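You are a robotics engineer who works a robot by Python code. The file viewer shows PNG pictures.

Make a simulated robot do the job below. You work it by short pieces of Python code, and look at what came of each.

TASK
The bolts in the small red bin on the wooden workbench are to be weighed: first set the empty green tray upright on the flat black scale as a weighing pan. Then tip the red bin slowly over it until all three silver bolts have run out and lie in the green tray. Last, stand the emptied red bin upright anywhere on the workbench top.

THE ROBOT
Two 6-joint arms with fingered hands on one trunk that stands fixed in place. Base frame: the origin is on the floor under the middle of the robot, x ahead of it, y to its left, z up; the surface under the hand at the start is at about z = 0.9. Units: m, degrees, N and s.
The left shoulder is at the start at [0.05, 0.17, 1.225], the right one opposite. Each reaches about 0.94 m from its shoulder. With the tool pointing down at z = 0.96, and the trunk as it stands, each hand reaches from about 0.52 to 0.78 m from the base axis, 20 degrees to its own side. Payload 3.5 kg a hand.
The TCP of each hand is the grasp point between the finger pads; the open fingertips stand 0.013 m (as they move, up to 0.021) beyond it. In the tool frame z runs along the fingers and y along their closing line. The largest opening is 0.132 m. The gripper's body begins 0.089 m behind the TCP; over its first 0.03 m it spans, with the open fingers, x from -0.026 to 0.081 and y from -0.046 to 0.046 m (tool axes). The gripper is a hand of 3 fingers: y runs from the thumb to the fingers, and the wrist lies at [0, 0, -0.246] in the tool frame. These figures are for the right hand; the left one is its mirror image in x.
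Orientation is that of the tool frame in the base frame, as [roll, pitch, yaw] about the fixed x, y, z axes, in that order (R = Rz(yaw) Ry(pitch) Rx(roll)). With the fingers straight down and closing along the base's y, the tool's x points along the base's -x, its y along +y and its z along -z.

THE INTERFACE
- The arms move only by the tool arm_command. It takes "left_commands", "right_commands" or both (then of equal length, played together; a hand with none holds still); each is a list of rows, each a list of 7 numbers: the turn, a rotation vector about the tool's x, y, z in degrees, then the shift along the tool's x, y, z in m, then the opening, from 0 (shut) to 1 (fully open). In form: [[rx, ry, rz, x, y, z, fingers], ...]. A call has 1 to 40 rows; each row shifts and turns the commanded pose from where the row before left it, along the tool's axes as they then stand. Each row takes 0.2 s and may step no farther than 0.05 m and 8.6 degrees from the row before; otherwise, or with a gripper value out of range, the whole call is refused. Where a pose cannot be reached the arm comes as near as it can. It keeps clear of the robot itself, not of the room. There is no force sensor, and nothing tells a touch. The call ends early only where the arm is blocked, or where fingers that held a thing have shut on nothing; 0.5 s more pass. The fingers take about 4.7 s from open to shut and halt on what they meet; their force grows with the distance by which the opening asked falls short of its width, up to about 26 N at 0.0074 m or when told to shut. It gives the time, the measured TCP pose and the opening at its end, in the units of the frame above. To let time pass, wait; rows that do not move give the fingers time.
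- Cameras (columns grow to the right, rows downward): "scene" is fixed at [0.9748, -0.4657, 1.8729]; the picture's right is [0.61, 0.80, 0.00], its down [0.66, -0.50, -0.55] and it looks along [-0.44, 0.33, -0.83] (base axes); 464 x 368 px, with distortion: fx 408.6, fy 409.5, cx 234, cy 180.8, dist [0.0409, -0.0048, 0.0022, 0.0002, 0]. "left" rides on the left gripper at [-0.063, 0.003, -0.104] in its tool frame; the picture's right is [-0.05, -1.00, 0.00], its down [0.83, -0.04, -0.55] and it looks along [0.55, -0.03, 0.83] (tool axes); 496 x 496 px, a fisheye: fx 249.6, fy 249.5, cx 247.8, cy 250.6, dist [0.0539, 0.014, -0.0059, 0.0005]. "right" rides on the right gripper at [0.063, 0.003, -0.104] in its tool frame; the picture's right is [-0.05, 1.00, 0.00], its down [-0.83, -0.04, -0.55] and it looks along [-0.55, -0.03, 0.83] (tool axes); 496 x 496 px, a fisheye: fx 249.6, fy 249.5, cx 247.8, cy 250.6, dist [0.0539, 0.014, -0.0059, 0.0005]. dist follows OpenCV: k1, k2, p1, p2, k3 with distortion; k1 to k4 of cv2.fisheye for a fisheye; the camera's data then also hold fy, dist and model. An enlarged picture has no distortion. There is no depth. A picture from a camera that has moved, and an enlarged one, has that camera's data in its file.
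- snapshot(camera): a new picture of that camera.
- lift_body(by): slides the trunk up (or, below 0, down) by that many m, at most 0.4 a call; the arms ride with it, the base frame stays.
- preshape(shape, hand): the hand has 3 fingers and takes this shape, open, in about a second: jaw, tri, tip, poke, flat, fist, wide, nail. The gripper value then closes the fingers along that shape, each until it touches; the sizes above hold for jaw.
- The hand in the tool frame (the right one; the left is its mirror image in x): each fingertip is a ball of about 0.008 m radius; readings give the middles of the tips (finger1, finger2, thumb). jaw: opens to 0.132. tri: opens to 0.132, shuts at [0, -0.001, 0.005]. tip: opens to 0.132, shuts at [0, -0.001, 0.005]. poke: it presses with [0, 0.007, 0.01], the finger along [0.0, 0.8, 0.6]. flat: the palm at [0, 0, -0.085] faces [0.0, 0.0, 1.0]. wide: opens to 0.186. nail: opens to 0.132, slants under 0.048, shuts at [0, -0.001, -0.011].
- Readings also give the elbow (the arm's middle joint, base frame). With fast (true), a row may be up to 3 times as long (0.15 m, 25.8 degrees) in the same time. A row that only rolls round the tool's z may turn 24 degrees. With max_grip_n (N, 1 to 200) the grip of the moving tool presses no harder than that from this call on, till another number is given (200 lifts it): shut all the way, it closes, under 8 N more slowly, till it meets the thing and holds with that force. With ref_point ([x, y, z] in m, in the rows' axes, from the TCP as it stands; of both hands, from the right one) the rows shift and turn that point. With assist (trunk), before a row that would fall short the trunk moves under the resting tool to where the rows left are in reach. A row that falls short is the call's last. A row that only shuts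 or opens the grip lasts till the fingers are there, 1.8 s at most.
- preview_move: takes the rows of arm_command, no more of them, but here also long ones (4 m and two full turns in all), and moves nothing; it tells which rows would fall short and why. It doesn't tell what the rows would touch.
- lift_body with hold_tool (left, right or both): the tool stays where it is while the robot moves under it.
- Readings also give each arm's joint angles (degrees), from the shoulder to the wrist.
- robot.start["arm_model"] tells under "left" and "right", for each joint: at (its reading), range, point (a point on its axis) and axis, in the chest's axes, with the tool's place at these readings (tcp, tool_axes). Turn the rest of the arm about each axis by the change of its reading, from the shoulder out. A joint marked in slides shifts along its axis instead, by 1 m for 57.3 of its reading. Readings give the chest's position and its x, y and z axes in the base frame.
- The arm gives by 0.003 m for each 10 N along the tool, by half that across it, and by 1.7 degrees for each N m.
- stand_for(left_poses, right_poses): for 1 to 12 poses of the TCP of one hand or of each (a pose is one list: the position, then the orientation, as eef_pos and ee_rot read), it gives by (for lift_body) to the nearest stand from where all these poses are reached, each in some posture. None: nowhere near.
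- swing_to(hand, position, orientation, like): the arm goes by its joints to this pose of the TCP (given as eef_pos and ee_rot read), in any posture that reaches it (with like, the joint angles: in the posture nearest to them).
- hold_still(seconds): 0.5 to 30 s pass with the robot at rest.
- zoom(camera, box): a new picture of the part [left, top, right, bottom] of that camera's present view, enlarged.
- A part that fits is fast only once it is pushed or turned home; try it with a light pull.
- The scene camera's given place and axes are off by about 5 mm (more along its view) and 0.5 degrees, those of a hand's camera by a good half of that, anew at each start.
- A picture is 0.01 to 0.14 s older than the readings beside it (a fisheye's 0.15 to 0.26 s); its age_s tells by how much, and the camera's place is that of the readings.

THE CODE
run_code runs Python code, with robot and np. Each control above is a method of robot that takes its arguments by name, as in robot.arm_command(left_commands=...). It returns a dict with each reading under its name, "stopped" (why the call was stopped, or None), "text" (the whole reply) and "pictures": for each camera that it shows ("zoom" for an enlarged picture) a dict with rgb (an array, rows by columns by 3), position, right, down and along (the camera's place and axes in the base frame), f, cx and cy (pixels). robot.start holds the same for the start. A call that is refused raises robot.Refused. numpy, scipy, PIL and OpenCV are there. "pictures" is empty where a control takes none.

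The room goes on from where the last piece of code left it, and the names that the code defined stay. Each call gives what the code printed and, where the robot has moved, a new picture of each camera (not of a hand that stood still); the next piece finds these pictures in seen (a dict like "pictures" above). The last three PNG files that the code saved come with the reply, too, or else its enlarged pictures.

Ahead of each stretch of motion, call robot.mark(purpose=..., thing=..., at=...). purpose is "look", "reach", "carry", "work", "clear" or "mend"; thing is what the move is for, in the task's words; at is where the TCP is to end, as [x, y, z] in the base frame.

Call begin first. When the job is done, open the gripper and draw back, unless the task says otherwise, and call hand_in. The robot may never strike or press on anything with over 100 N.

Request:
begin()

```text
The code runs in /workdir/runs/start0.
time: 0.0
left_eef_pos: [0.641, 0.0728, 1.1869]
left_ee_rot: [179.9, 0.0, -179.9]
left_gripper_width: 0.1319
left_shape: jaw
left_fingertips: [[-0.0128, 0.0734, 0.0046], [0.0119, 0.0744, 0.0043], [-0.0004, -0.0755, 0.0037]]
left_joint angles: [-9.3, 109.4, 0.0, 12.2, -0.1, -109.3, 99.3]
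left_elbow: [0.5465, 0.0878, 1.4013]
right_eef_pos: [0.5768, -0.3742, 1.24]
right_ee_rot: [180.0, -0.1, 180.0]
right_gripper_width: 0.132
right_shape: jaw
right_fingertips: [[0.0111, 0.0747, 0.0055], [-0.0125, 0.0736, 0.0055], [0.0001, -0.0746, 0.0046]]
right_joint angles: [21.2, 115.0, 0.0, 11.6, 0.0, -115.0, -111.2]
right_elbow: [0.4908, -0.3417, 1.4472]
trunk travel left (down, up): [-0.71, 0.0]
chest position: [0.0015, -0.0011, 1.2246]
chest axes: [[1.0, 0.0, -0.0011], [0.0, 1.0, 0.0004], [0.0011, -0.0004, 1.0]]
at 0 s; pictures: scene, right, left
```

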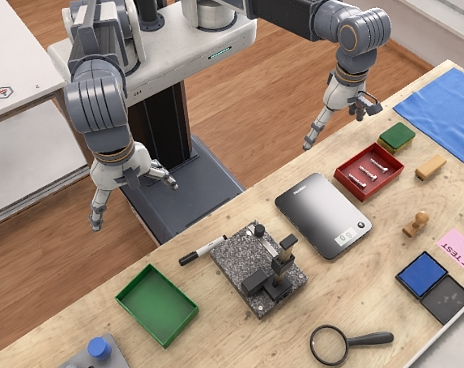

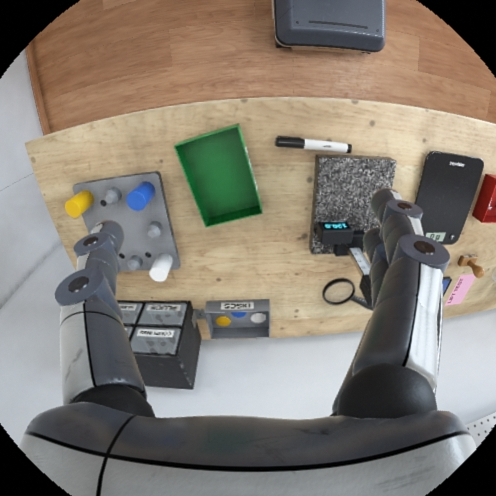

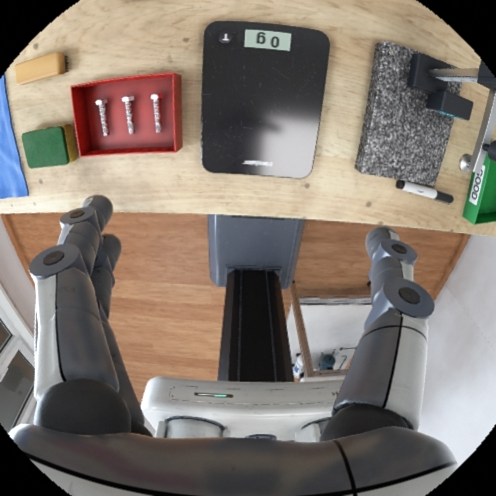

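```python
import json, cv2
from PIL import Image
print(robot.start.keys())
print(json.dumps(robot.start["arm_model"], default=lambda o: np.array(o).tolist()))
P0 = robot.start["pictures"]
for k,v in P0.items():
    print(k, {a:(b if a!='rgb' else b.shape) for a,b in v.items()})
z1 = robot.zoom(camera="scene", box=[260,120,440,270])
z2 = robot.zoom(camera="scene", box=[100,200,320,368])
for z in (z1,z2):
    print({a:(b if a!='rgb' else b.shape) for a,b in z['pictures']['zoom'].items()})
```

```text
dict_keys(['stopped', 'text', 'time', 'left_eef_pos', 'left_ee_rot', 'left_gripper_width', 'left_shape', 'left_fingertips', 'left_joint angles', 'left_elbow', 'right_eef_pos', 'right_ee_rot', 'right_gripper_width', 'right_shape', 'right_fingertips', 'right_joint angles', 'right_elbow', 'trunk travel left (down, up)', 'chest position', 'chest axes', 'pictures', 'arm_model'])
{"left": {"at": [-9.34, 109.35, 0.0, 12.22, -0.15, -109.27, 99.32], "range": [[-107.0, 107.0], [38.0, 138.0], [0.0, 0.0], [0.0, 16.0], [-164.0, 164.0], [-115.0, 115.0], [-172.0, 172.0]], "point": [[0.0488, 0.1704, -0.1293], [0.0487, 0.1705, 0.0007], [0.3279, 0.1245, 0.1005], [0.545, 0.0889, 0.178], [0.545, 0.0889, 0.178], [0.638, 0.0735, 0.2112], [0.6382, 0.0737, 0.1462]], "axis": [[-0.0011, 0.0004, 1.0], [-0.1623, -0.9867, 0.0002], [0.0, 0.0, 0.0], [0.9306, -0.153, 0.3324], [-0.9306, 0.153, -0.3324], [-0.1615, -0.9869, -0.0022], [-0.0029, -0.0018, 1.0]], "slides": [false, false, false, true, false, false, false], "tcp": [0.6388, 0.074, -0.0351], "tool_axes": [[-1.0, -0.0004, -0.0029], [-0.0004, 1.0, 0.0018], [0.0029, 0.0018, -1.0]]}, "right": {"at": [21.23, 115.01, 0.0, 11.61, 0.01, -114.99, -111.22], "range": [[-107.0, 107.0], [38.0, 138.0], [0.0, 0.0], [0.0, 16.0], [-164.0, 164.0], [-115.0, 115.0], [-172.0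, 172.0]], "point": [[0.0488, -0.1696, -0.1291], [0.0487, -0.1695, 0.0009], [0.302, -0.268, 0.128], [0.4899, -0.341, 0.2223], [0.4899, -0.341, 0.2223], [0.5743, -0.3738, 0.2647], [0.5744, -0.3738, 0.1997]], "axis": [[0.0011, -0.0004, -1.0], [-0.3622, -0.9321, 0.0], [0.0, 0.0, 0.0], [0.8443, -0.328, 0.4238], [0.8443, -0.328, 0.4238], [-0.3621, -0.9321, -0.0001], [0.0014, -0.0004, -1.0]], "slides": [false, false, false, true, false, false, false], "tcp": [0.5747, -0.3739, 0.0183], "tool_axes": [[-1.0, 0.0002, -0.0014], [0.0002, 1.0, -0.0004], [0.0014, -0.0004, -1.0]]}}
scene {'position': array([ 0.9748, -0.4657,  1.8729]), 'right': array([0.6054, 0.7959, 0.    ]), 'down': array([ 0.6634, -0.5046, -0.5525]), 'along': array([-0.4397,  0.3344, -0.8335]), 'f': 408.6, 'cx': 234.0, 'cy': 180.8, 'fy': 409.5, 'dist': array([ 0.0409, -0.0048,  0.0022,  0.0002,  0.    ]), 'model': 'radial', 'age_s': 0.057, 'rgb': (368, 464, 3)}
right {'position': array([ 0.5138, -0.372 ,  1.3443]), 'right': array([5.190e-02, 9.986e-01, 5.000e-04]), 'down': array([ 0.8308, -0.0435,  0.5549]), 'along': array([ 0.5541, -0.0285, -0.8319]), 'f': 249.6, 'cx': 247.8, 'cy': 250.6, 'fy': 249.5, 'dist': array([ 0.0539,  0.014 , -0.0059,  0.0005]), 'model': 'fisheye', 'age_s': 0.202, 'rgb': (496, 496, 3)}
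left {'position': array([0.7054, 0.0753, 1.2907]), 'right': array([ 0.0506, -0.9987, -0.004 ]), 'down': array([-0.8302, -0.0443,  0.5556]), 'along': array([-0.555 , -0.0249, -0.8315]), 'f': 249.6, 'cx': 247.8, 'cy': 250.6, 'fy': 249.5, 'dist': array([ 0.0539,  0.014 , -0.0059,  0.0005]), 'model': 'fisheye', 'age_s': 0.181, 'rgb': (496, 496, 3)}
{'position': array([ 0.9748, -0.4657,  1.8729]), 'right': array([0.6054, 0.7959, 0.    ]), 'down': array([ 0.6634, -0.5046, -0.5525]), 'along': array([-0.4397,  0.3344, -0.8335]), 'f': 1022.7, 'cx': -55.7, 'cy': 151.8, 'age_s': 0.057, 'rgb': (374, 464, 3)}
{'position': array([ 0.9748, -0.4657,  1.8729]), 'right': array([0.6054, 0.7959, 0.    ]), 'down': array([ 0.6634, -0.5046, -0.5525]), 'along': array([-0.4397,  0.3344, -0.8335]), 'f': 864.6, 'cx': 282.2, 'cy': -22.4, 'age_s': 0.057, 'rgb': (374, 464, 3)}
at 0 s; pictures: 002_zoom.png, 003_zoom.png
```

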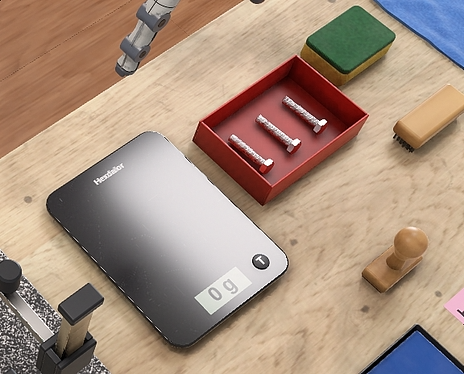

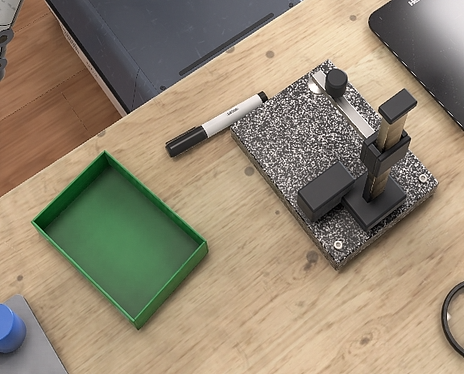

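```python
z3 = robot.zoom(camera="left", box=[55,45,205,185])
z4 = robot.zoom(camera="right", box=[160,110,285,240])
z5 = robot.zoom(camera="left", box=[180,5,350,195])
for z in (z3,z4,z5):
    print({a:(b if a!='rgb' else b.shape) for a,b in z['pictures']['zoom'].items()})
```

```text
{'position': array([0.7054, 0.0753, 1.2907]), 'right': array([ 0.0506, -0.9987, -0.004 ]), 'down': array([-0.8302, -0.0443,  0.5556]), 'along': array([-0.555 , -0.0249, -0.8315]), 'f': 480.9, 'cx': 580.5, 'cy': 622.6, 'age_s': 0.181, 'rgb': (496, 496, 3)}
{'position': array([ 0.5138, -0.372 ,  1.3443]), 'right': array([5.190e-02, 9.986e-01, 5.000e-04]), 'down': array([ 0.8308, -0.0435,  0.5549]), 'along': array([ 0.5541, -0.0285, -0.8319]), 'f': 827.3, 'cx': 345.4, 'cy': 531.2, 'age_s': 0.202, 'rgb': (496, 496, 3)}
{'position': array([0.7054, 0.0753, 1.2907]), 'right': array([ 0.0506, -0.9987, -0.004 ]), 'down': array([-0.8302, -0.0443,  0.5556]), 'along': array([-0.555 , -0.0249, -0.8315]), 'f': 406.1, 'cx': 203.5, 'cy': 587.6, 'age_s': 0.181, 'rgb': (496, 496, 3)}
at 0 s; pictures: 004_zoom.png, 005_zoom.png, 006_zoom.png
```

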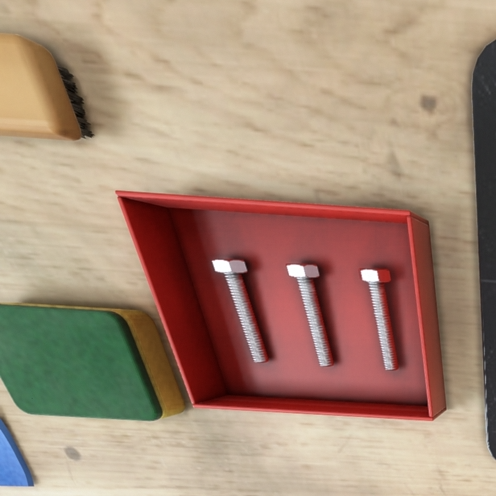

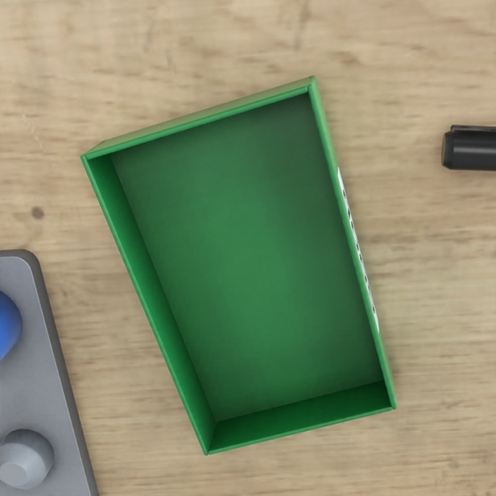

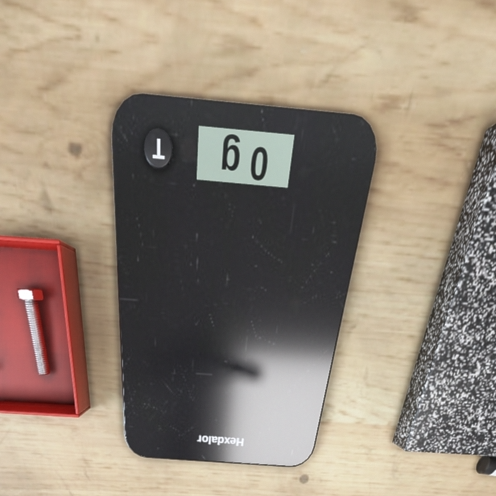

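```python
from scipy.spatial.transform import Rotation as Rot
def ray(p,u,v):
    fy=p.get('fy',p['f'])
    K=np.array([[p['f'],0,p['cx']],[0,fy,p['cy']],[0,0,1.]])
    pt=np.array([[[u,v]]],float)
    m=p.get('model')
    if m=='fisheye': x,y=cv2.fisheye.undistortPoints(pt,K,np.array(p['dist']))[0,0]
    elif m=='radial': x,y=cv2.undistortPoints(pt,K,np.array(p['dist']))[0,0]
    else: x,y=(u-p['cx'])/p['f'],(v-p['cy'])/fy
    d=np.array(p['right'])*x+np.array(p['down'])*y+np.array(p['along'])
    return np.array(p['position']),d/np.linalg.norm(d)
def tri(*obs):
    A=np.zeros((3,3));b=np.zeros(3);rs=[ray(*o) for o in obs]
    for o,d in rs:
        M=np.eye(3)-np.outer(d,d);A+=M;b+=M@o
    X=np.linalg.solve(A,b)
    return X.round(4),[round(float(np.linalg.norm(np.cross(X-o,d))),4) for o,d in rs]
def onz(p,u,v,z):
    o,d=ray(p,u,v);return (o+d*(z-o[2])/d[2]).round(4)
def proj(p,X):
    X=np.atleast_2d(X)-p['position'];c=np.stack([X@p['right'],X@p['down'],X@p['along']],1)
    fy=p.get('fy',p['f']);K=np.array([[p['f'],0,p['cx']],[0,fy,p['cy']],[0,0,1.]]);m=p.get('model')
    if m=='fisheye': return cv2.fisheye.projectPoints(c[:,None],np.zeros(3),np.zeros(3),K,np.array(p['dist']))[0][:,0]
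    return cv2.projectPoints(c[:,None],np.zeros(3),np.zeros(3),K,np.array(p['dist']) if m else None)[0][:,0]
Z=lambda z:z['pictures']['zoom']
s1,s2,l3,r4,l5=map(Z,(z1,z2,z3,z4,z5))
print('bin rim')
for a,b in [((199,121),(432,419)),((297,56),(193,407)),((369,114),(116,191)),((268,187),(410,212))]:
    print(tri((s1,*a),(l3,*b)))
print('bin bottom')
for a,b in [((193,139),(446,408)),((265,204),(428,222))]:
    print(tri((s1,*a),(l3,*b)))
print('tray rim')
for a,b in [((31,222),(81,157)),((105,151),(315,82)),((207,243),(396,408)),((136,325),(206,455))]:
    print(tri((s2,*a),(r4,*b)))
print('scale T', tri((s1,261,261),(l5,159,149)))
for a,b in [((194,296),(288,188)),((236,266),(196,180)),((253,286),(198,126)),((210,316),(295,134))]:
    print(tri((s1,*a),(l5,*b)))
print('bolts')
for a,b in [((266,166),(375,274)),((293,146),(303,270)),((319,125),(230,266))]:
    print(tri((s1,*a),(l3,*b)))
print('knot',tri((s1,26,199),(l5,304,479)))
```

```text
bin rim
(array([0.6211, 0.1781, 0.9173]), [0.0081, 0.0081])
(array([0.6325, 0.3158, 0.9537]), [0.0086, 0.0086])
(array([0.7379, 0.306 , 0.9661]), [0.0074, 0.0074])
(array([0.7345, 0.1666, 0.9385]), [0.0104, 0.0104])
bin bottom
(array([0.6235, 0.1748, 0.8867]), [0.0081, 0.0081])
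(array([0.7362, 0.1691, 0.9017]), [0.0072, 0.0072])
tray rim
(array([ 0.5728, -0.4991,  0.9385]), [0.0044, 0.0044])
(array([ 0.5491, -0.3916,  0.9375]), [0.0048, 0.0048])
(array([ 0.7059, -0.3588,  0.9379]), [0.0041, 0.0041])
(array([ 0.7307, -0.4649,  0.9342]), [0.0035, 0.0035])
scale T (array([0.7864, 0.1043, 0.9184]), [0.0082, 0.0082])
(array([0.7728, 0.0197, 0.9154]), [0.0079, 0.0079])
(array([0.7741, 0.0808, 0.9142]), [0.008, 0.008])
(array([0.7999, 0.0804, 0.9104]), [0.0079, 0.0079])
(array([0.7982, 0.0186, 0.913 ]), [0.0083, 0.0083])
bolts
(array([0.7065, 0.2018, 0.912 ]), [0.0092, 0.0092])
(array([0.7071, 0.2429, 0.9184]), [0.0093, 0.0093])
(array([0.7079, 0.2779, 0.9333]), [0.0092, 0.0092])
knot (array([ 0.5658, -0.0341,  0.8831]), [0.0062, 0.0062])
at 0 s; pictures: none, as the robot has not moved
```

```python
def ortho(p,z,xr=(0.45,1.05),yr=(-0.65,0.5),res=0.001):
    xs=np.arange(xr[1],xr[0],-res);ys=np.arange(yr[1],yr[0],-res)
    XX,YY=np.meshgrid(xs,ys,indexing='ij')
    pts=np.stack([XX.ravel(),YY.ravel(),np.full(XX.size,z)],1)
    uv=proj(p,pts).reshape(*XX.shape,2).astype(np.float32)
    return cv2.remap(p['rgb'],uv[...,0],uv[...,1],cv2.INTER_LINEAR)
ims=[ortho(P0[k],0.9) for k in ('scene','right','left')]
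Image.fromarray(np.vstack(ims)).save('ortho.png')
```

```text
at 0 s; pictures: ortho.png
```

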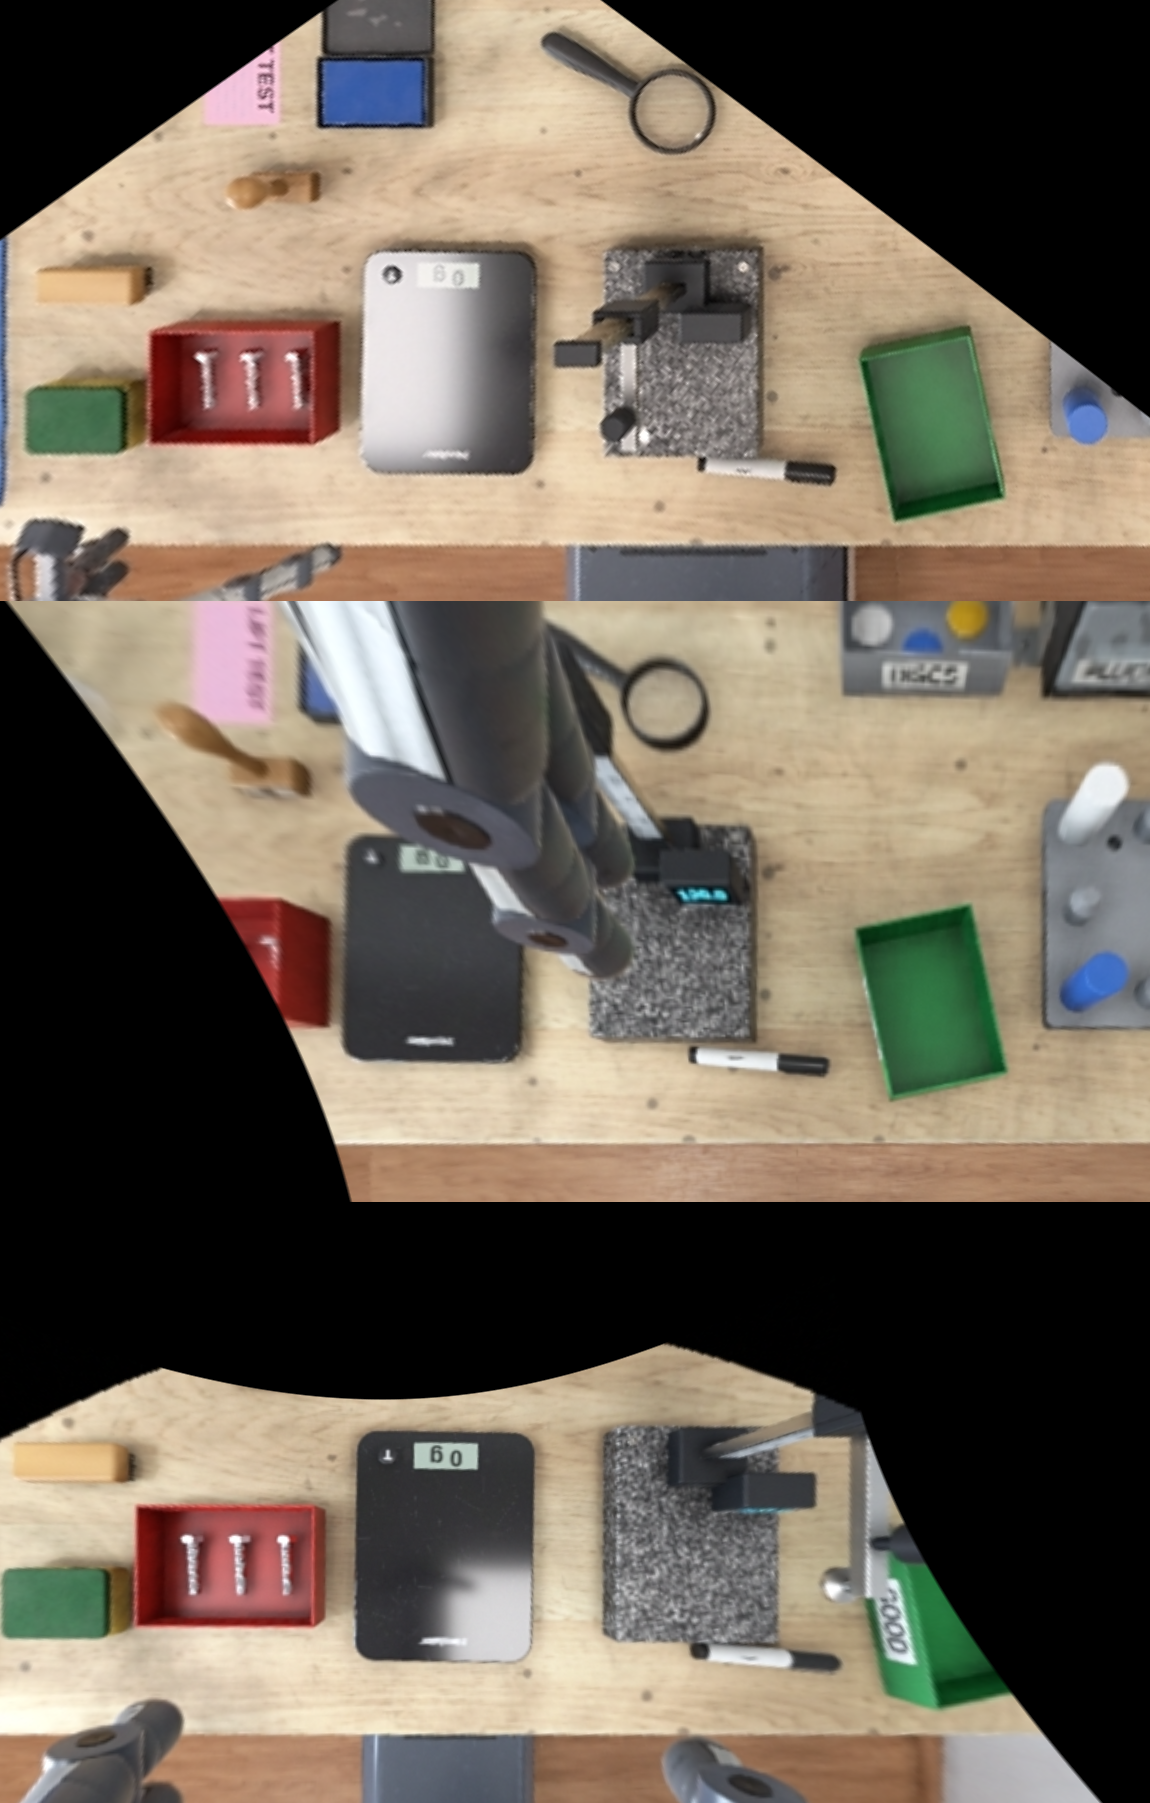

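```python
kn={'A':dict(scene=(540,484),right=(533,480),left=(528,470)),
'B':dict(scene=(659,507),right=(653,503),left=(647,494)),
'C':dict(scene=(45,478),left=(25,465)),
'D':dict(scene=(88,235),left=(68,220)),
'E':dict(scene=(772,397),right=(765,394)),
'I':dict(scene=(337,266),left=(322,250)),
'G':dict(scene=(696,541),right=(689,538)),
'H':dict(scene=(884,541),right=(878,538))}
obs={};tiles=[]
for n,d in kn.items():
    row=[]
    for c in ('scene','right','left'):
        if c not in d: row.append(np.zeros((120,120,3),np.uint8));continue
        u,v=d[c];X=np.array([1.05-v*.001,.5-u*.001,.9])
        pu,pv=proj(P0[c],X)[0];h,w=P0[c]['rgb'].shape[:2]
        l=int(np.clip(pu-40,0,w-80));t=int(np.clip(pv-40,0,h-80))
        p=Z(robot.zoom(camera=c,box=[l,t,l+80,t+80]))
        o=ortho(p,.9,(X[0]-.015,X[0]+.015),(X[1]-.015,X[1]+.015),.00025)[:120,:120].copy()
        g=cv2.GaussianBlur(o[...,0].astype(float),(0,0),2)
        yy,xx=np.mgrid[:120,:120];m=(yy-60)**2+(xx-60)**2<30**2
        th=(np.median(g)+np.percentile(g[m],3))/2
        mm=m&(g<th);cu,cv_=xx[mm].mean(),yy[mm].mean()
        cv2.circle(o,(int(cu),int(cv_)),2,(255,0,0),-1);row.append(o)
        Xr=np.array([X[0]+.015-cv_*.00025,X[1]+.015-cu*.00025,.9]);obs[n,c]=Xr
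    tiles.append(np.vstack(row))
Image.fromarray(np.hstack(tiles)).save('kn.png')
for k,v in obs.items():print(k,v.round(4))
```

```text
('A', 'scene') [ 0.5675 -0.0398  0.9   ]
('A', 'right') [ 0.5705 -0.0311  0.9   ]
('A', 'left') [ 0.5779 -0.0279  0.9   ]
('B', 'scene') [ 0.5451 -0.1589  0.9   ]
('B', 'right') [ 0.5484 -0.1511  0.9   ]
('B', 'left') [ 0.5555 -0.1478  0.9   ]
('C', 'scene') [0.574  0.4547 0.9   ]
('C', 'left') [0.5846 0.4749 0.9   ]
('D', 'scene') [0.8159 0.4123 0.9   ]
('D', 'left') [0.8294 0.4318 0.9   ]
('E', 'scene') [ 0.6546 -0.2705  0.9   ]
('E', 'right') [ 0.6577 -0.2637  0.9   ]
('I', 'scene') [0.7827 0.1569 0.9   ]
('I', 'left') [0.7983 0.1773 0.9   ]
('G', 'scene') [ 0.5045 -0.196   0.9   ]
('G', 'right') [ 0.511  -0.1878  0.9   ]
('H', 'scene') [ 0.5047 -0.3841  0.9   ]
('H', 'right') [ 0.5107 -0.3779  0.9   ]
at 0 s; pictures: kn.png
```

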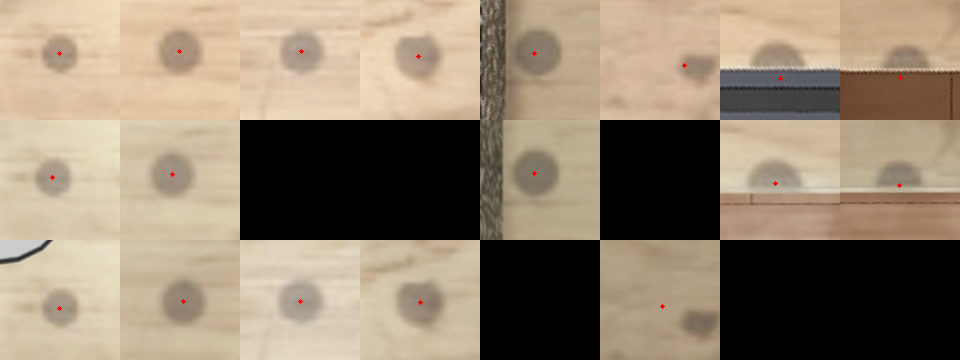

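```python
from scipy.optimize import least_squares
obs['I','scene']=np.array([.7823,.1538,.9]);obs['I','left']=np.array([.7943,.1683,.9])
obs['G','scene']=np.array([.507,-.1948,.9]);obs['G','right']=np.array([.510,-.1878,.9])
obs.pop(('H','scene'),0);obs.pop(('H','right'),0)
O=[] # (point name, group, cam key, origin, dir)
for (n,c),X in obs.items():
    o=P0[c]['position'];d=X-o;O.append((n,'table',c,P0[c],d/np.linalg.norm(d)))
def add(n,g,c,p,u,v): O.append((n,g,c,p,ray(p,u,v)[1]))
for i,(a,b) in enumerate([((199,121),(432,419)),((297,56),(193,407)),((369,114),(116,191)),((268,187),(410,212))]):
    add('br%d'%i,'binrim','scene',s1,*a);add('br%d'%i,'binrim','left',l3,*b)
for i,(a,b) in enumerate([((193,139),(446,408)),((265,204),(428,222))]):
    add('bb%d'%i,'table','scene',s1,*a);add('bb%d'%i,'table','left',l3,*b)
for i,(a,b) in enumerate([((31,222),(81,157)),((105,151),(315,82)),((207,243),(396,408)),((136,325),(206,455))]):
    add('tr%d'%i,'trayrim','scene',s2,*a);add('tr%d'%i,'trayrim','right',r4,*b)
for i,(a,b) in enumerate([((194,296),(288,188)),((236,266),(196,180)),((253,286),(198,126)),((210,316),(295,134))]):
    add('d%d'%i,'scale','scene',s1,*a);add('d%d'%i,'scale','left',l5,*b)
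def camR(p): return np.stack([p['right'],p['down'],p['along']],1)
def BA(O):
    names=sorted({(o[0],o[1]) for o in O});groups=sorted({o[1] for o in O});cams=['scene','right','left']
    x0=[0]*18+[.91]*len(groups)
    for n,g in names:
        o=[o for o in O if o[0]==n][0];X=o[3]['position']+o[4]*(.91-o[3]['position'][2])/o[4][2];x0+=list(X[:2])
    ni={n:i for i,(n,g) in enumerate(names)};G=len(groups)
    def pt(x,n,g): return np.r_[x[18+G+2*ni[n]:20+G+2*ni[n]],x[18+groups.index(g)]]
    def res(x):
        r=[]
        for n,g,c,p,d in O:
            k=cams.index(c)*6;R=camR(p);o=p['position']+R@x[k:k+3];dd=Rot.from_rotvec(R@x[k+3:k+6]).apply(d)
            r+=list(np.cross(pt(x,n,g)-o,dd)/(0.0006 if len(n)==1 else 0.0012))
        s=np.r_[.005,.005,.01,[.0087]*3,[.003]*3,[.005]*3,[.003]*3,[.005]*3]
        return np.r_[r,np.array(x[:18])/s]
    S=least_squares(res,np.array(x0,float));x=S.x
    sd=np.sqrt(np.diag(np.linalg.inv(S.jac.T@S.jac)))
    print('cost',S.cost,len(O))
    for i,c in enumerate(cams):print(c,x[6*i:6*i+3].round(4),np.degrees(x[6*i+3:6*i+6]).round(2))
    for i,g in enumerate(groups):print(g,x[18+i].round(4),sd[18+i].round(4))
    return {c:x[6*i:6*i+6] for i,c in enumerate(cams)},{n:pt(x,n,g).round(4) for n,g in names}
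cal,pts=BA(O)
for k,v in pts.items():print(k,v)
def fix(p,c):
    q=dict(p);R=camR(p);q['position']=p['position']+R@cal[c][:3];r=Rot.from_rotvec(R@cal[c][3:])
    for k in('right','down','along'):q[k]=r.apply(np.array(p[k]))
    return q
```

```text
cost 15.9424014441457 44
scene [ 0.0007  0.0012 -0.005 ] [ 0.05  0.56 -0.13]
right [0.0008 0.0022 0.0001] [-0.19 -0.09  0.1 ]
left [0.0004 0.0014 0.0024] [-0.1   0.15  0.06]
binrim 0.9379 0.0046
scale 0.9157 0.0042
table 0.8993 0.0042
trayrim 0.9341 0.0042
A [ 0.5749 -0.0296  0.8993]
B [ 0.5524 -0.1498  0.8993]
C [0.5816 0.4714 0.8993]
D [0.8255 0.4285 0.8993]
E [ 0.6621 -0.2628  0.8993]
G [ 0.514  -0.1863  0.8993]
I [0.791  0.1662 0.8993]
bb0 [0.6295 0.1738 0.8993]
bb1 [0.7391 0.1745 0.8993]
br0 [0.6294 0.1732 0.9379]
br1 [0.6306 0.3337 0.9379]
br2 [0.7391 0.3334 0.9379]
br3 [0.7374 0.1713 0.9379]
d0 [0.7756 0.0235 0.9157]
d1 [0.777  0.0844 0.9157]
d2 [0.8027 0.083  0.9157]
d3 [0.8009 0.022  0.9157]
tr0 [ 0.5773 -0.4961  0.9341]
tr1 [ 0.5538 -0.3876  0.9341]
tr2 [ 0.7123 -0.3549  0.9341]
tr3 [ 0.7365 -0.4619  0.9341]
at 0 s; pictures: none, as the robot has not moved
```

```python
S1,S2=fix(s1,'scene'),fix(s2,'scene');L3,L5=fix(l3,'left'),fix(l5,'left');R4=fix(r4,'right')
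F0={c:fix(P0[c],c) for c in P0}
print('scale edges',[onz(L5,u,v,.916) for u,v in [(113,140),(125,430),(150,94),(345,112),(375,150),(316,440),(160,459),(280,466)]])
print('T',onz(L5,159,149,.918),onz(L5,159,169,.916))
print('gauge top',tri((S2,398,104),(F0['right'],377,313)))
print('sponge',[onz(L3,u,v,.93) for u,v in [(120,312),(160,417),(25,412)]], tri((S1,345,73),(L3,120,312)))
print('bolts',[onz(L3,u,v,.908) for u,v in [(375,268),(391,370),(303,264),(326,365),(229,260),(260,362),(360,274),(390,274)]])
za=robot.zoom(camera="right", box=[290,140,420,330])
zb=robot.zoom(camera="left", box=[346,30,496,230])
zc=robot.zoom(camera="scene", box=[325,130,415,210])
```

```text
scale edges [array([0.7924, 0.1375, 0.916 ]), array([0.6157, 0.1398, 0.916 ]), array([0.8131, 0.1135, 0.916 ]), array([ 0.8118, -0.0071,  0.916 ]), array([ 0.7965, -0.0303,  0.916 ]), array([ 0.6159, -0.0295,  0.916 ]), array([0.5919, 0.1093, 0.916 ]), array([ 0.5912, -0.0012,  0.916 ])]
T [0.7894 0.1081 0.918 ] [0.7807 0.1084 0.916 ]
gauge top (array([ 0.7767, -0.1828,  1.1339]), [0.0197, 0.0197])
sponge [array([0.6818, 0.3639, 0.93  ]), array([0.6199, 0.3657, 0.93  ]), array([0.6184, 0.4583, 0.93  ])] (array([0.6822, 0.3606, 0.9348]), [0.0004, 0.0004])
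bolts [array([0.7131, 0.2073, 0.908 ]), array([0.655 , 0.2068, 0.908 ]), array([0.7128, 0.2527, 0.908 ]), array([0.6558, 0.2519, 0.908 ]), array([0.7125, 0.2991, 0.908 ]), array([0.6553, 0.2977, 0.908 ]), array([0.7095, 0.2175, 0.908 ]), array([0.7105, 0.1982, 0.908 ])]
at 0 s; pictures: 025_zoom.png, 026_zoom.png, 027_zoom.png
```

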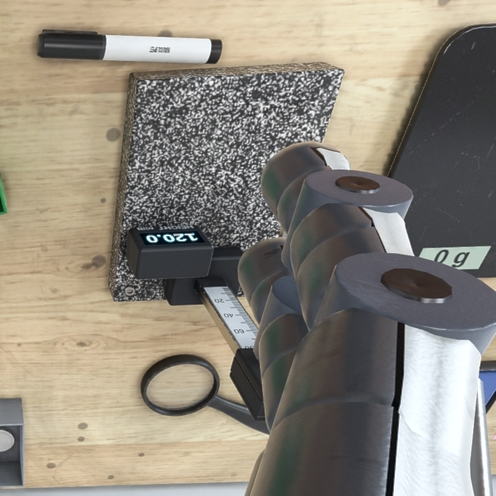

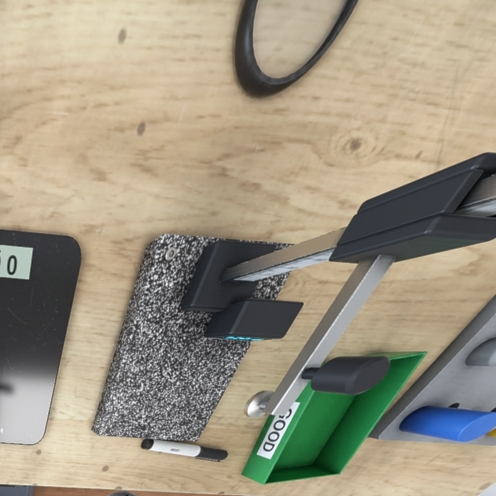

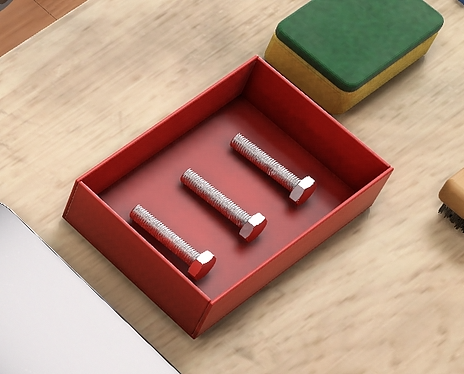

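```python
zd=robot.zoom(camera="scene", box=[75,135,195,240])
ze=robot.zoom(camera="scene", box=[285,55,400,160])
def T_of(pos,rot):
    T=np.eye(4);T[:3,:3]=Rot.from_euler('xyz',rot,degrees=True).as_matrix();T[:3,3]=pos;return T
TL=T_of(robot.start['left_eef_pos'],robot.start['left_ee_rot'])
def on_tool_x(p,T,u,v,x):
    o,d=ray(p,u,v);Ti=np.linalg.inv(T);o=Ti[:3,:3]@o+Ti[:3,3];d=Ti[:3,:3]@d
    return (o+d*(x-o[0])/d[0]).round(4)
for u,v,x in [(53,259,-.022),(77,214,-.021),(97,210,-.012),(409,296,-.011),(398,249,-.01),(381,241,0),(85,415,-.012),(370,425,0)]:
    print(on_tool_x(P0['left'],TL,u,v,x))
```

```text
[-0.022   0.0635 -0.0499]
[-0.021   0.0767 -0.0152]
[-0.012   0.0818  0.008 ]
[-0.011  -0.057  -0.0484]
[-0.01   -0.0705 -0.0156]
[ 0.     -0.0763  0.0083]
[-0.012   0.0342 -0.09  ]
[ 0.     -0.0322 -0.0861]
at 0 s; pictures: 028_zoom.png, 029_zoom.png
```

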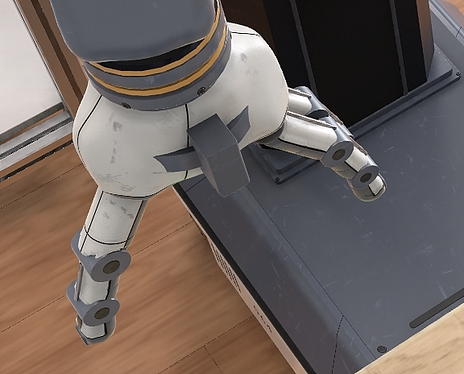

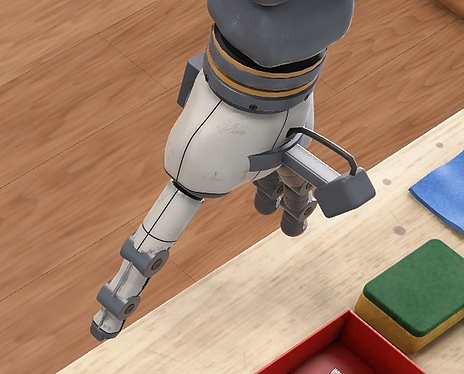

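```python
from scipy.spatial.transform import Slerp
from scipy.interpolate import CubicSpline
state=dict(robot.start)
def cur(h): return T_of(state[h+'_eef_pos'],state[h+'_ee_rot'])
def mk(p,R):
    T=np.eye(4);T[:3,:3]=R;T[:3,3]=p;return T
Rz=lambda a:Rot.from_euler('z',a,degrees=True).as_matrix()
Rx=lambda a:Rot.from_euler('x',a,degrees=True).as_matrix()
DOWN=np.diag([-1.,1,-1])
def rows_of(T0,Ts,g):
    out=[];gs=np.broadcast_to(g,len(Ts))
    for T,gg in zip(Ts,gs):
        D=np.linalg.inv(T0)@T;out.append([*map(float,Rot.from_matrix(D[:3,:3]).as_rotvec(degrees=True)),*map(float,D[:3,3]),float(gg)]);T0=T
    return out
def ease(n,k=3):
    w=np.minimum(1,np.minimum(np.arange(1,n+1),np.arange(n,0,-1))/(k+.0));return np.cumsum(w)/w.sum()
def line(T0,T1,n,k=3):
    sl=Slerp([0,1],Rot.from_matrix([T0[:3,:3],T1[:3,:3]]))
    return [mk(T0[:3,3]+(T1[:3,3]-T0[:3,3])*s,sl(min(s,1)).as_matrix()) for s in ease(n,k)]
def show(r,hs):
    print('t',r.get('time'),'stopped',r['stopped'])
    for h in hs: print(h,r[h+'_eef_pos'],r[h+'_ee_rot'],r[h+'_gripper_width'],r[h+'_joint angles'],r[h+'_fingertips'])
    print('chest',r['chest position'])
def go(h,Ts,g,T0=None,**kw):
    r=robot.arm_command(**{h+'_commands':rows_of(cur(h) if T0 is None else T0,Ts,g)},**kw);state.update(r);show(r,[h]);return r
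def pv(h,Ts,g):
    print(robot.preview_move(**{h+'_commands':rows_of(cur(h),Ts,g)})['text'])
ZB=fix(Z(zb),'left')
print('gauge arm tip',tri((S2,315,74),(ZB,272,412)),'knob',tri((S2,337,78),(ZB,378,370)),'slider',tri((S2,368,143),(ZB,478,216)))
tc=np.mean([pts['tr%d'%i] for i in range(4)],0);d=pts['tr2']+pts['tr3']-pts['tr0']-pts['tr1'];tyaw=np.degrees(np.arctan2(d[1],d[0]));print(tc,tyaw)
TLw=mk([.68,.265,1.13],Rz(-90)@DOWN)
TRp=mk([tc[0],tc[1],1.0],Rz(tyaw)@DOWN)
pv('left',line(cur('left'),TLw,13),1);pv('right',line(cur('right'),TRp,9),1)
```

```text
gauge arm tip (array([ 0.6738, -0.1804,  1.066 ]), [0.0012, 0.0012]) knob (array([ 0.7068, -0.181 ,  1.109 ]), [0.0013, 0.0013]) slider (array([ 0.7753, -0.1935,  1.0903]), [0.0043, 0.0043])
[ 0.644975 -0.425125  0.9341  ] 11.891384722132607
every row is in reach
left fingertips at the last pose, as now bent (base frame): [[0.753, 0.254, 1.127], [0.753, 0.278, 1.127], [0.604, 0.266, 1.127]]
every row is in reach
right fingertips at the last pose, as now bent (base frame): [[0.618, -0.355, 0.997], [0.641, -0.35, 0.997], [0.66, -0.499, 0.998]]
at 0 s; pictures: scene
```

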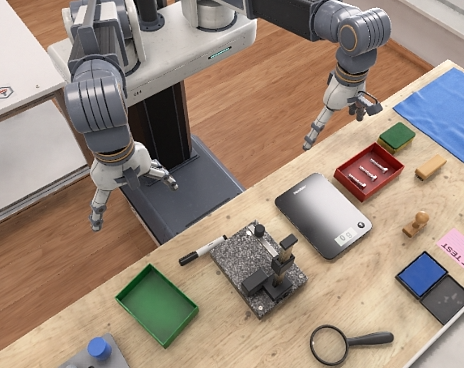

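```python
robot.mark(purpose="reach",thing="small red bin",at=TLw[:3,3].tolist())
r=go('left',line(cur('left'),TLw,13),1)
robot.mark(purpose="reach",thing="empty green tray",at=[float(tc[0]),float(tc[1]),.921])
r=go('right',line(cur('right'),TRp,9),1)
print(r['text'])
```

```text
t 3.1 stopped None
left [0.6816, 0.266, 1.1294] [179.9, -0.2, 90.1] 0.1319 [8.6, 103.5, 0.0, 13.4, -0.2, -103.4, -8.5] [[-0.0128, 0.0734, 0.0046], [0.0119, 0.0744, 0.0043], [-0.0004, -0.0755, 0.0037]]
chest [0.0015, -0.0008, 1.2246]
t 6.2 stopped None
right [0.6462, -0.4253, 1.0036] [-179.9, 0.0, -167.9] 0.132 [23.2, 92.3, 0.0, 13.0, -0.1, -92.2, -125.3] [[0.0111, 0.0747, 0.0055], [-0.0125, 0.0736, 0.0055], [0.0001, -0.0746, 0.0046]]
chest [0.0016, -0.0009, 1.2246]
time: 6.2
left_eef_pos: [0.6798, 0.2644, 1.1313]
left_ee_rot: [180.0, -0.2, 90.0]
left_gripper_width: 0.1319
left_shape: jaw
left_fingertips: [[-0.0128, 0.0734, 0.0046], [0.0119, 0.0744, 0.0043], [-0.0004, -0.0755, 0.0037]]
left_joint angles: [8.6, 103.6, 0.0, 13.4, -0.2, -103.4, -8.6]
left_elbow: [0.5828, 0.2474, 1.3544]
right_eef_pos: [0.6462, -0.4253, 1.0036]
right_ee_rot: [-179.9, 0.0, -167.9]
right_gripper_width: 0.132
right_shape: jaw
right_fingertips: [[0.0111, 0.0747, 0.0055], [-0.0125, 0.0736, 0.0055], [0.0001, -0.0746, 0.0046]]
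right_joint angles: [23.2, 92.3, 0.0, 13.0, -0.1, -92.2, -125.3]
right_elbow: [0.5524, -0.3861, 1.2479]
right joints allow a turn about the tool's z of: [290.0, -40.0]
trunk travel left (down, up): [-0.71, 0.0]
chest position: [0.0016, -0.0009, 1.2246]
chest axes: [[1.0, 0.0, -0.0012], [0.0, 1.0, 0.0002], [0.0012, -0.0002, 1.0]]
at 6 s; pictures: scene, right, left
```

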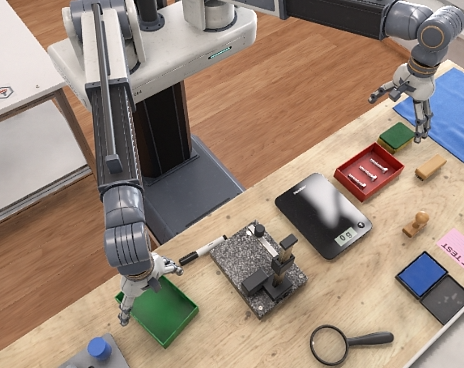

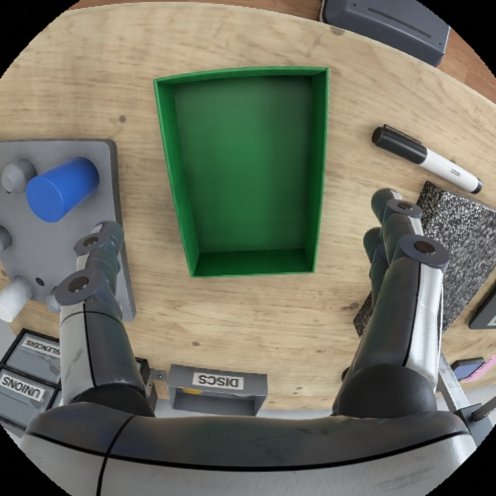

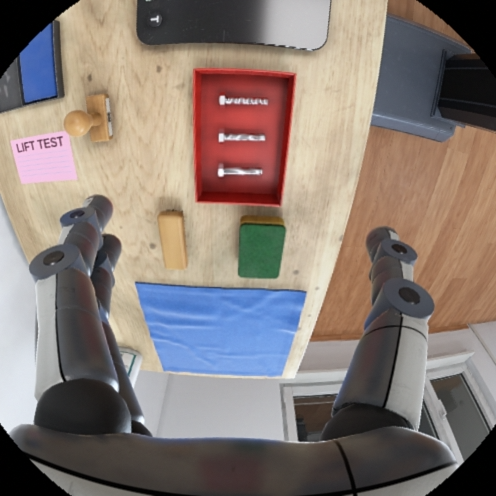

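```python
P1={k:dict(v) for k,v in seen.items()}
for c in('right','left'):print(P1[c]['position'])
sn=robot.snapshot(camera='right');print(sn.keys(), sn['pictures']['right']['position'])
Fr,Fl=fix(P1['right'],'right'),fix(P1['left'],'left')
print([onz(Fr,u,v,.9341) for u,v in [(153,80),(329,67),(314,273),(191,277)]])
print([onz(Fl,u,v,.938) for u,v in [(297,73),(282,205),(196,202),(194,68)]])
zr=Z(robot.zoom(camera='right',box=[110,50,350,290]));zl=Z(robot.zoom(camera='left',box=[160,50,330,220]))
```

```text
[ 0.5832 -0.4351  1.1077]
[0.6844 0.2015 1.2347]
dict_keys(['stopped', 'text', 'taken', 'pictures']) [ 0.5832 -0.4351  1.1077]
[array([ 0.5778, -0.4986,  0.9341]), array([ 0.5527, -0.387 ,  0.9341]), array([ 0.716 , -0.3524,  0.9341]), array([ 0.7386, -0.4636,  0.9341])]
[array([0.6317, 0.17  , 0.938 ]), array([0.6318, 0.3299, 0.938 ]), array([0.7426, 0.3312, 0.938 ]), array([0.7425, 0.1703, 0.938 ])]
at 6 s; pictures: 037_zoom.png, 038_zoom.png
```

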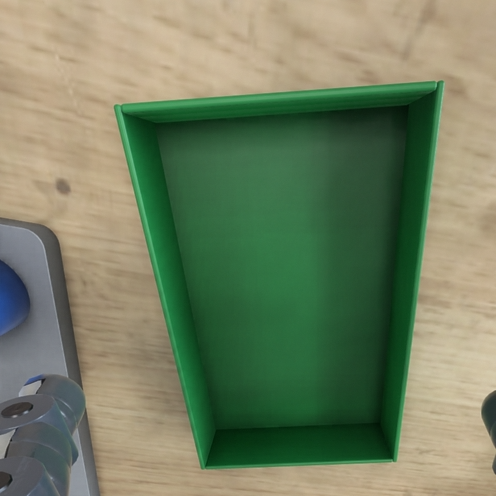

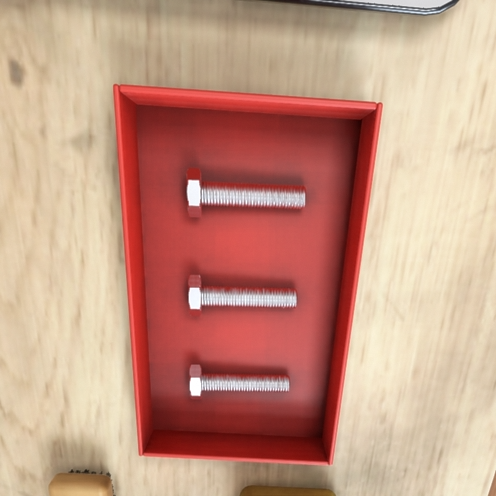

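```python
for i,a in enumerate([(114,105),(443,81),(398,461),(201,469)]): add('tr%d'%i,'trayrim','right',zr,*a)
for i,a in enumerate([(383,103),(333,464),(139,456),(114,85)]): add('br%d'%i,'binrim','left',zl,*a)
for i,(a,b) in enumerate([((216,431),(216,421)),((380,423),(383,380))]):
    add('tf%d'%i,'floor','right',zr,*a);add('tf%d'%i,'floor','right',r4,*b)
add('J','table','right',zr,63,186);add('J','table','right',r4,38,213)
cal,pts=BA(O)
for k,v in pts.items():print(k,v)
tc=np.mean([pts['tr%d'%i] for i in range(4)],0);d=pts['tr2']+pts['tr3']-pts['tr0']-pts['tr1'];tyaw=np.degrees(np.arctan2(d[1],d[0]));print(tc,tyaw)
for n in('tr','br'):print([np.linalg.norm(pts[n+'%d'%i]-pts[n+'%d'%((i+1)%4)]).round(4) for i in range(4)])
```

```text
cost 23.278970532749753 58
scene [ 0.0018 -0.0002  0.0004] [-0.03  0.59 -0.11]
right [0.0036 0.0041 0.0017] [-0.22 -0.14  0.08]
left [0.0018 0.0009 0.0016] [-0.05  0.17  0.11]
binrim 0.9416 0.0032
floor 0.9123 0.0049
scale 0.9194 0.003
table 0.903 0.0028
trayrim 0.9389 0.0027
A [ 0.5772 -0.0304  0.903 ]
B [ 0.5548 -0.1495  0.903 ]
C [0.5843 0.4662 0.903 ]
D [0.8259 0.4237 0.903 ]
E [ 0.6636 -0.2615  0.903 ]
G [ 0.5168 -0.1857  0.903 ]
I [0.7915 0.1638 0.903 ]
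J [ 0.6107 -0.532   0.903 ]
bb0 [0.6315 0.1713 0.903 ]
bb1 [0.7401 0.172  0.903 ]
br0 [0.6314 0.1702 0.9416]
br1 [0.632  0.3293 0.9416]
br2 [0.7404 0.3295 0.9416]
br3 [0.7391 0.1692 0.9416]
d0 [0.7762 0.0222 0.9194]
d1 [0.7776 0.0826 0.9194]
d2 [0.8031 0.0813 0.9194]
d3 [0.8013 0.0208 0.9194]
tf0 [ 0.7284 -0.4558  0.9123]
tf1 [ 0.7074 -0.358   0.9123]
tr0 [ 0.5795 -0.4929  0.9389]
tr1 [ 0.5563 -0.3854  0.9389]
tr2 [ 0.7131 -0.3522  0.9389]
tr3 [ 0.7371 -0.4592  0.9389]
[ 0.6465   -0.422425  0.9389  ] 12.012591228293465
[np.float64(0.11), np.float64(0.1603), np.float64(0.1097), np.float64(0.1612)]
[np.float64(0.1591), np.float64(0.1084), np.float64(0.1603), np.float64(0.1077)]
at 6 s; pictures: none, as the robot has not moved
```

```python
TRg=mk([.646,-.424,.923],Rz(12)@DOWN)
Ts=line(cur('right'),TRg,5,2)
r=go('right',Ts+[TRg],[1]*5+[0],max_grip_n=18)
```

```text
t 12.9 stopped None
right [0.6467, -0.4235, 0.9219] [180.0, -0.1, -167.9] 0.0 [23.0, 85.1, 0.0, 13.1, -0.1, -85.1, -125.1] [[0.0112, 0.0037, 0.0045], [-0.0123, 0.0047, 0.0051], [0.0, -0.0102, 0.0042]]
chest [0.0017, -0.0009, 1.2246]
at 13 s; pictures: scene, right
```

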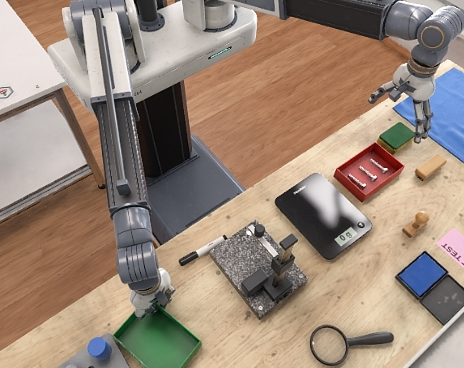

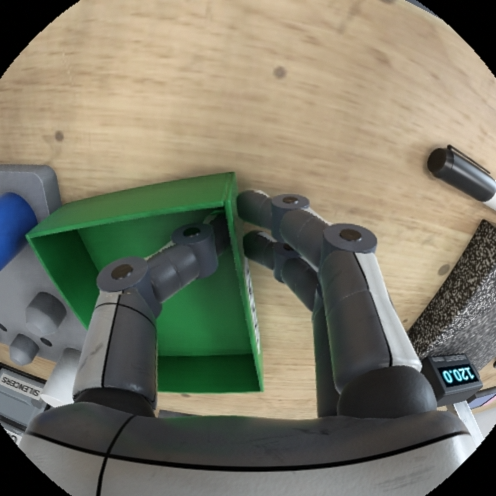

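```python
print(r['text'])
P2={k:dict(v) for k,v in seen.items()}
Fr=fix(P2['right'],'right')
print([onz(Fr,u,v,.937) for u,v in [(26,236),(229,203),(262,391)]],onz(Fr,235,172,.902),onz(Fr,62,203,.902))
za=Z(robot.zoom(camera='scene',box=[60,250,230,368]));zb=Z(robot.zoom(camera='right',box=[160,150,320,310]));zc=Z(robot.zoom(camera='right',box=[0,130,300,430]))
```

```text
time: 12.9
left_eef_pos: [0.6798, 0.2644, 1.1312]
left_ee_rot: [180.0, -0.2, 90.0]
left_gripper_width: 0.1319
left_shape: jaw
left_fingertips: [[-0.0128, 0.0734, 0.0046], [0.0119, 0.0744, 0.0043], [-0.0004, -0.0755, 0.0037]]
left_joint angles: [8.6, 103.6, 0.0, 13.4, -0.2, -103.4, -8.6]
left_elbow: [0.5828, 0.2474, 1.3544]
right_eef_pos: [0.6467, -0.4235, 0.9219]
right_ee_rot: [180.0, -0.1, -167.9]
right_gripper_width: 0.0
right_shape: jaw
right_fingertips: [[0.0112, 0.0037, 0.0045], [-0.0123, 0.0047, 0.0051], [0.0, -0.0102, 0.0042]]
right_joint angles: [23.0, 85.1, 0.0, 13.1, -0.1, -85.1, -125.1]
right_elbow: [0.5519, -0.3869, 1.1788]
right joints allow a turn about the tool's z of: [290.0, -40.0]
trunk travel left (down, up): [-0.71, 0.0]
chest position: [0.0017, -0.0009, 1.2246]
chest axes: [[1.0, 0.0, -0.0012], [0.0, 1.0, 0.0002], [0.0012, -0.0002, 1.0]]
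[array([ 0.6573, -0.5377,  0.937 ]), array([ 0.6271, -0.4307,  0.937 ]), array([ 0.7822, -0.3869,  0.937 ])] [ 0.6246 -0.4303  0.902 ] [ 0.654  -0.5368  0.902 ]
at 13 s; pictures: 041_zoom.png, 042_zoom.png, 043_zoom.png
```

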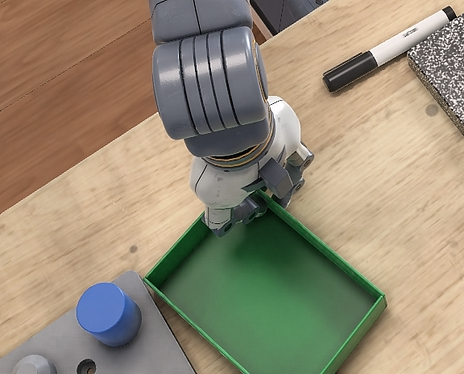

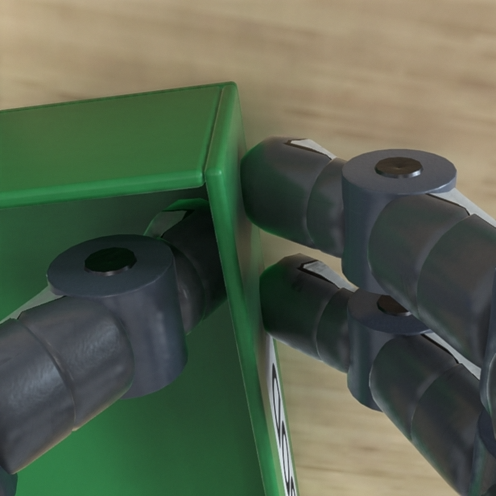

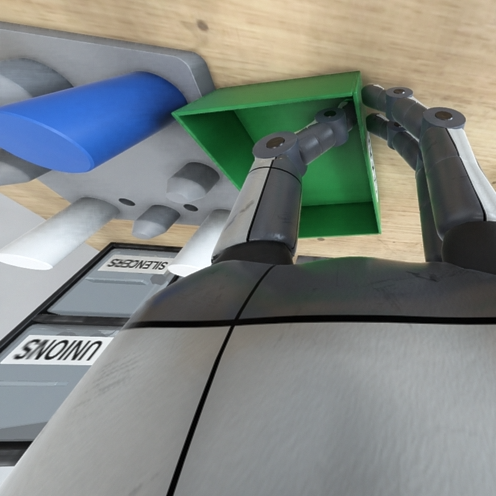

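```python
robot.mark(purpose="carry",thing="empty green tray",at=[.622,.109,.94])
T1=cur('right').copy();T1[:3,3]+=[-.005,.006,.06]
r=go('right',line(cur('right'),T1,6,2),0)
```

```text
t 14.6 stopped None
right [0.6401, -0.4183, 0.9811] [180.0, -0.1, -167.9] 0.0 [22.8, 90.4, 0.0, 12.6, -0.1, -90.5, -124.8] [[0.0112, 0.0037, 0.0045], [-0.0123, 0.0047, 0.0051], [0.0, -0.0102, 0.0042]]
chest [0.0017, -0.0009, 1.2246]
at 15 s; pictures: scene, right
```

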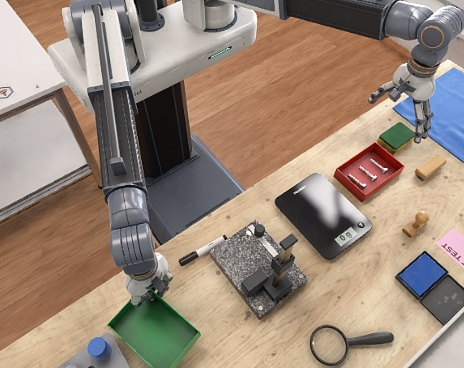

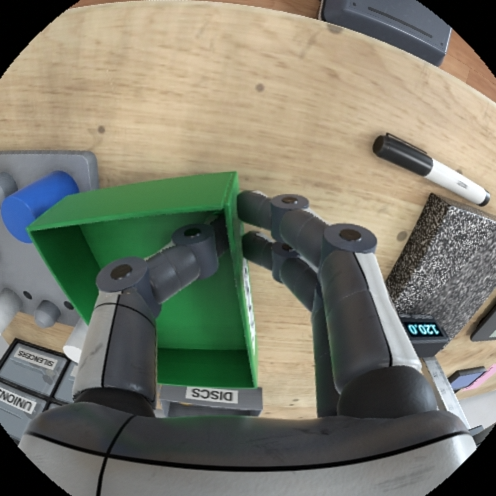

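```python
P3={k:dict(v) for k,v in seen.items()}
za3=Z(robot.zoom(camera='scene',box=[80,268,220,368]));zc3=Z(robot.zoom(camera='right',box=[0,130,300,430]))
im=np.hstack([P2['right']['rgb'][150:410,10:290],P3['right']['rgb'][150:410,10:290]])
Image.fromarray(cv2.resize(im,None,fx=3,fy=3,interpolation=cv2.INTER_CUBIC)).save('cmp.png')
Image.fromarray(za3['rgb']).save('za3.png')
```

```text
at 15 s; pictures: cmp.png, za3.png
```

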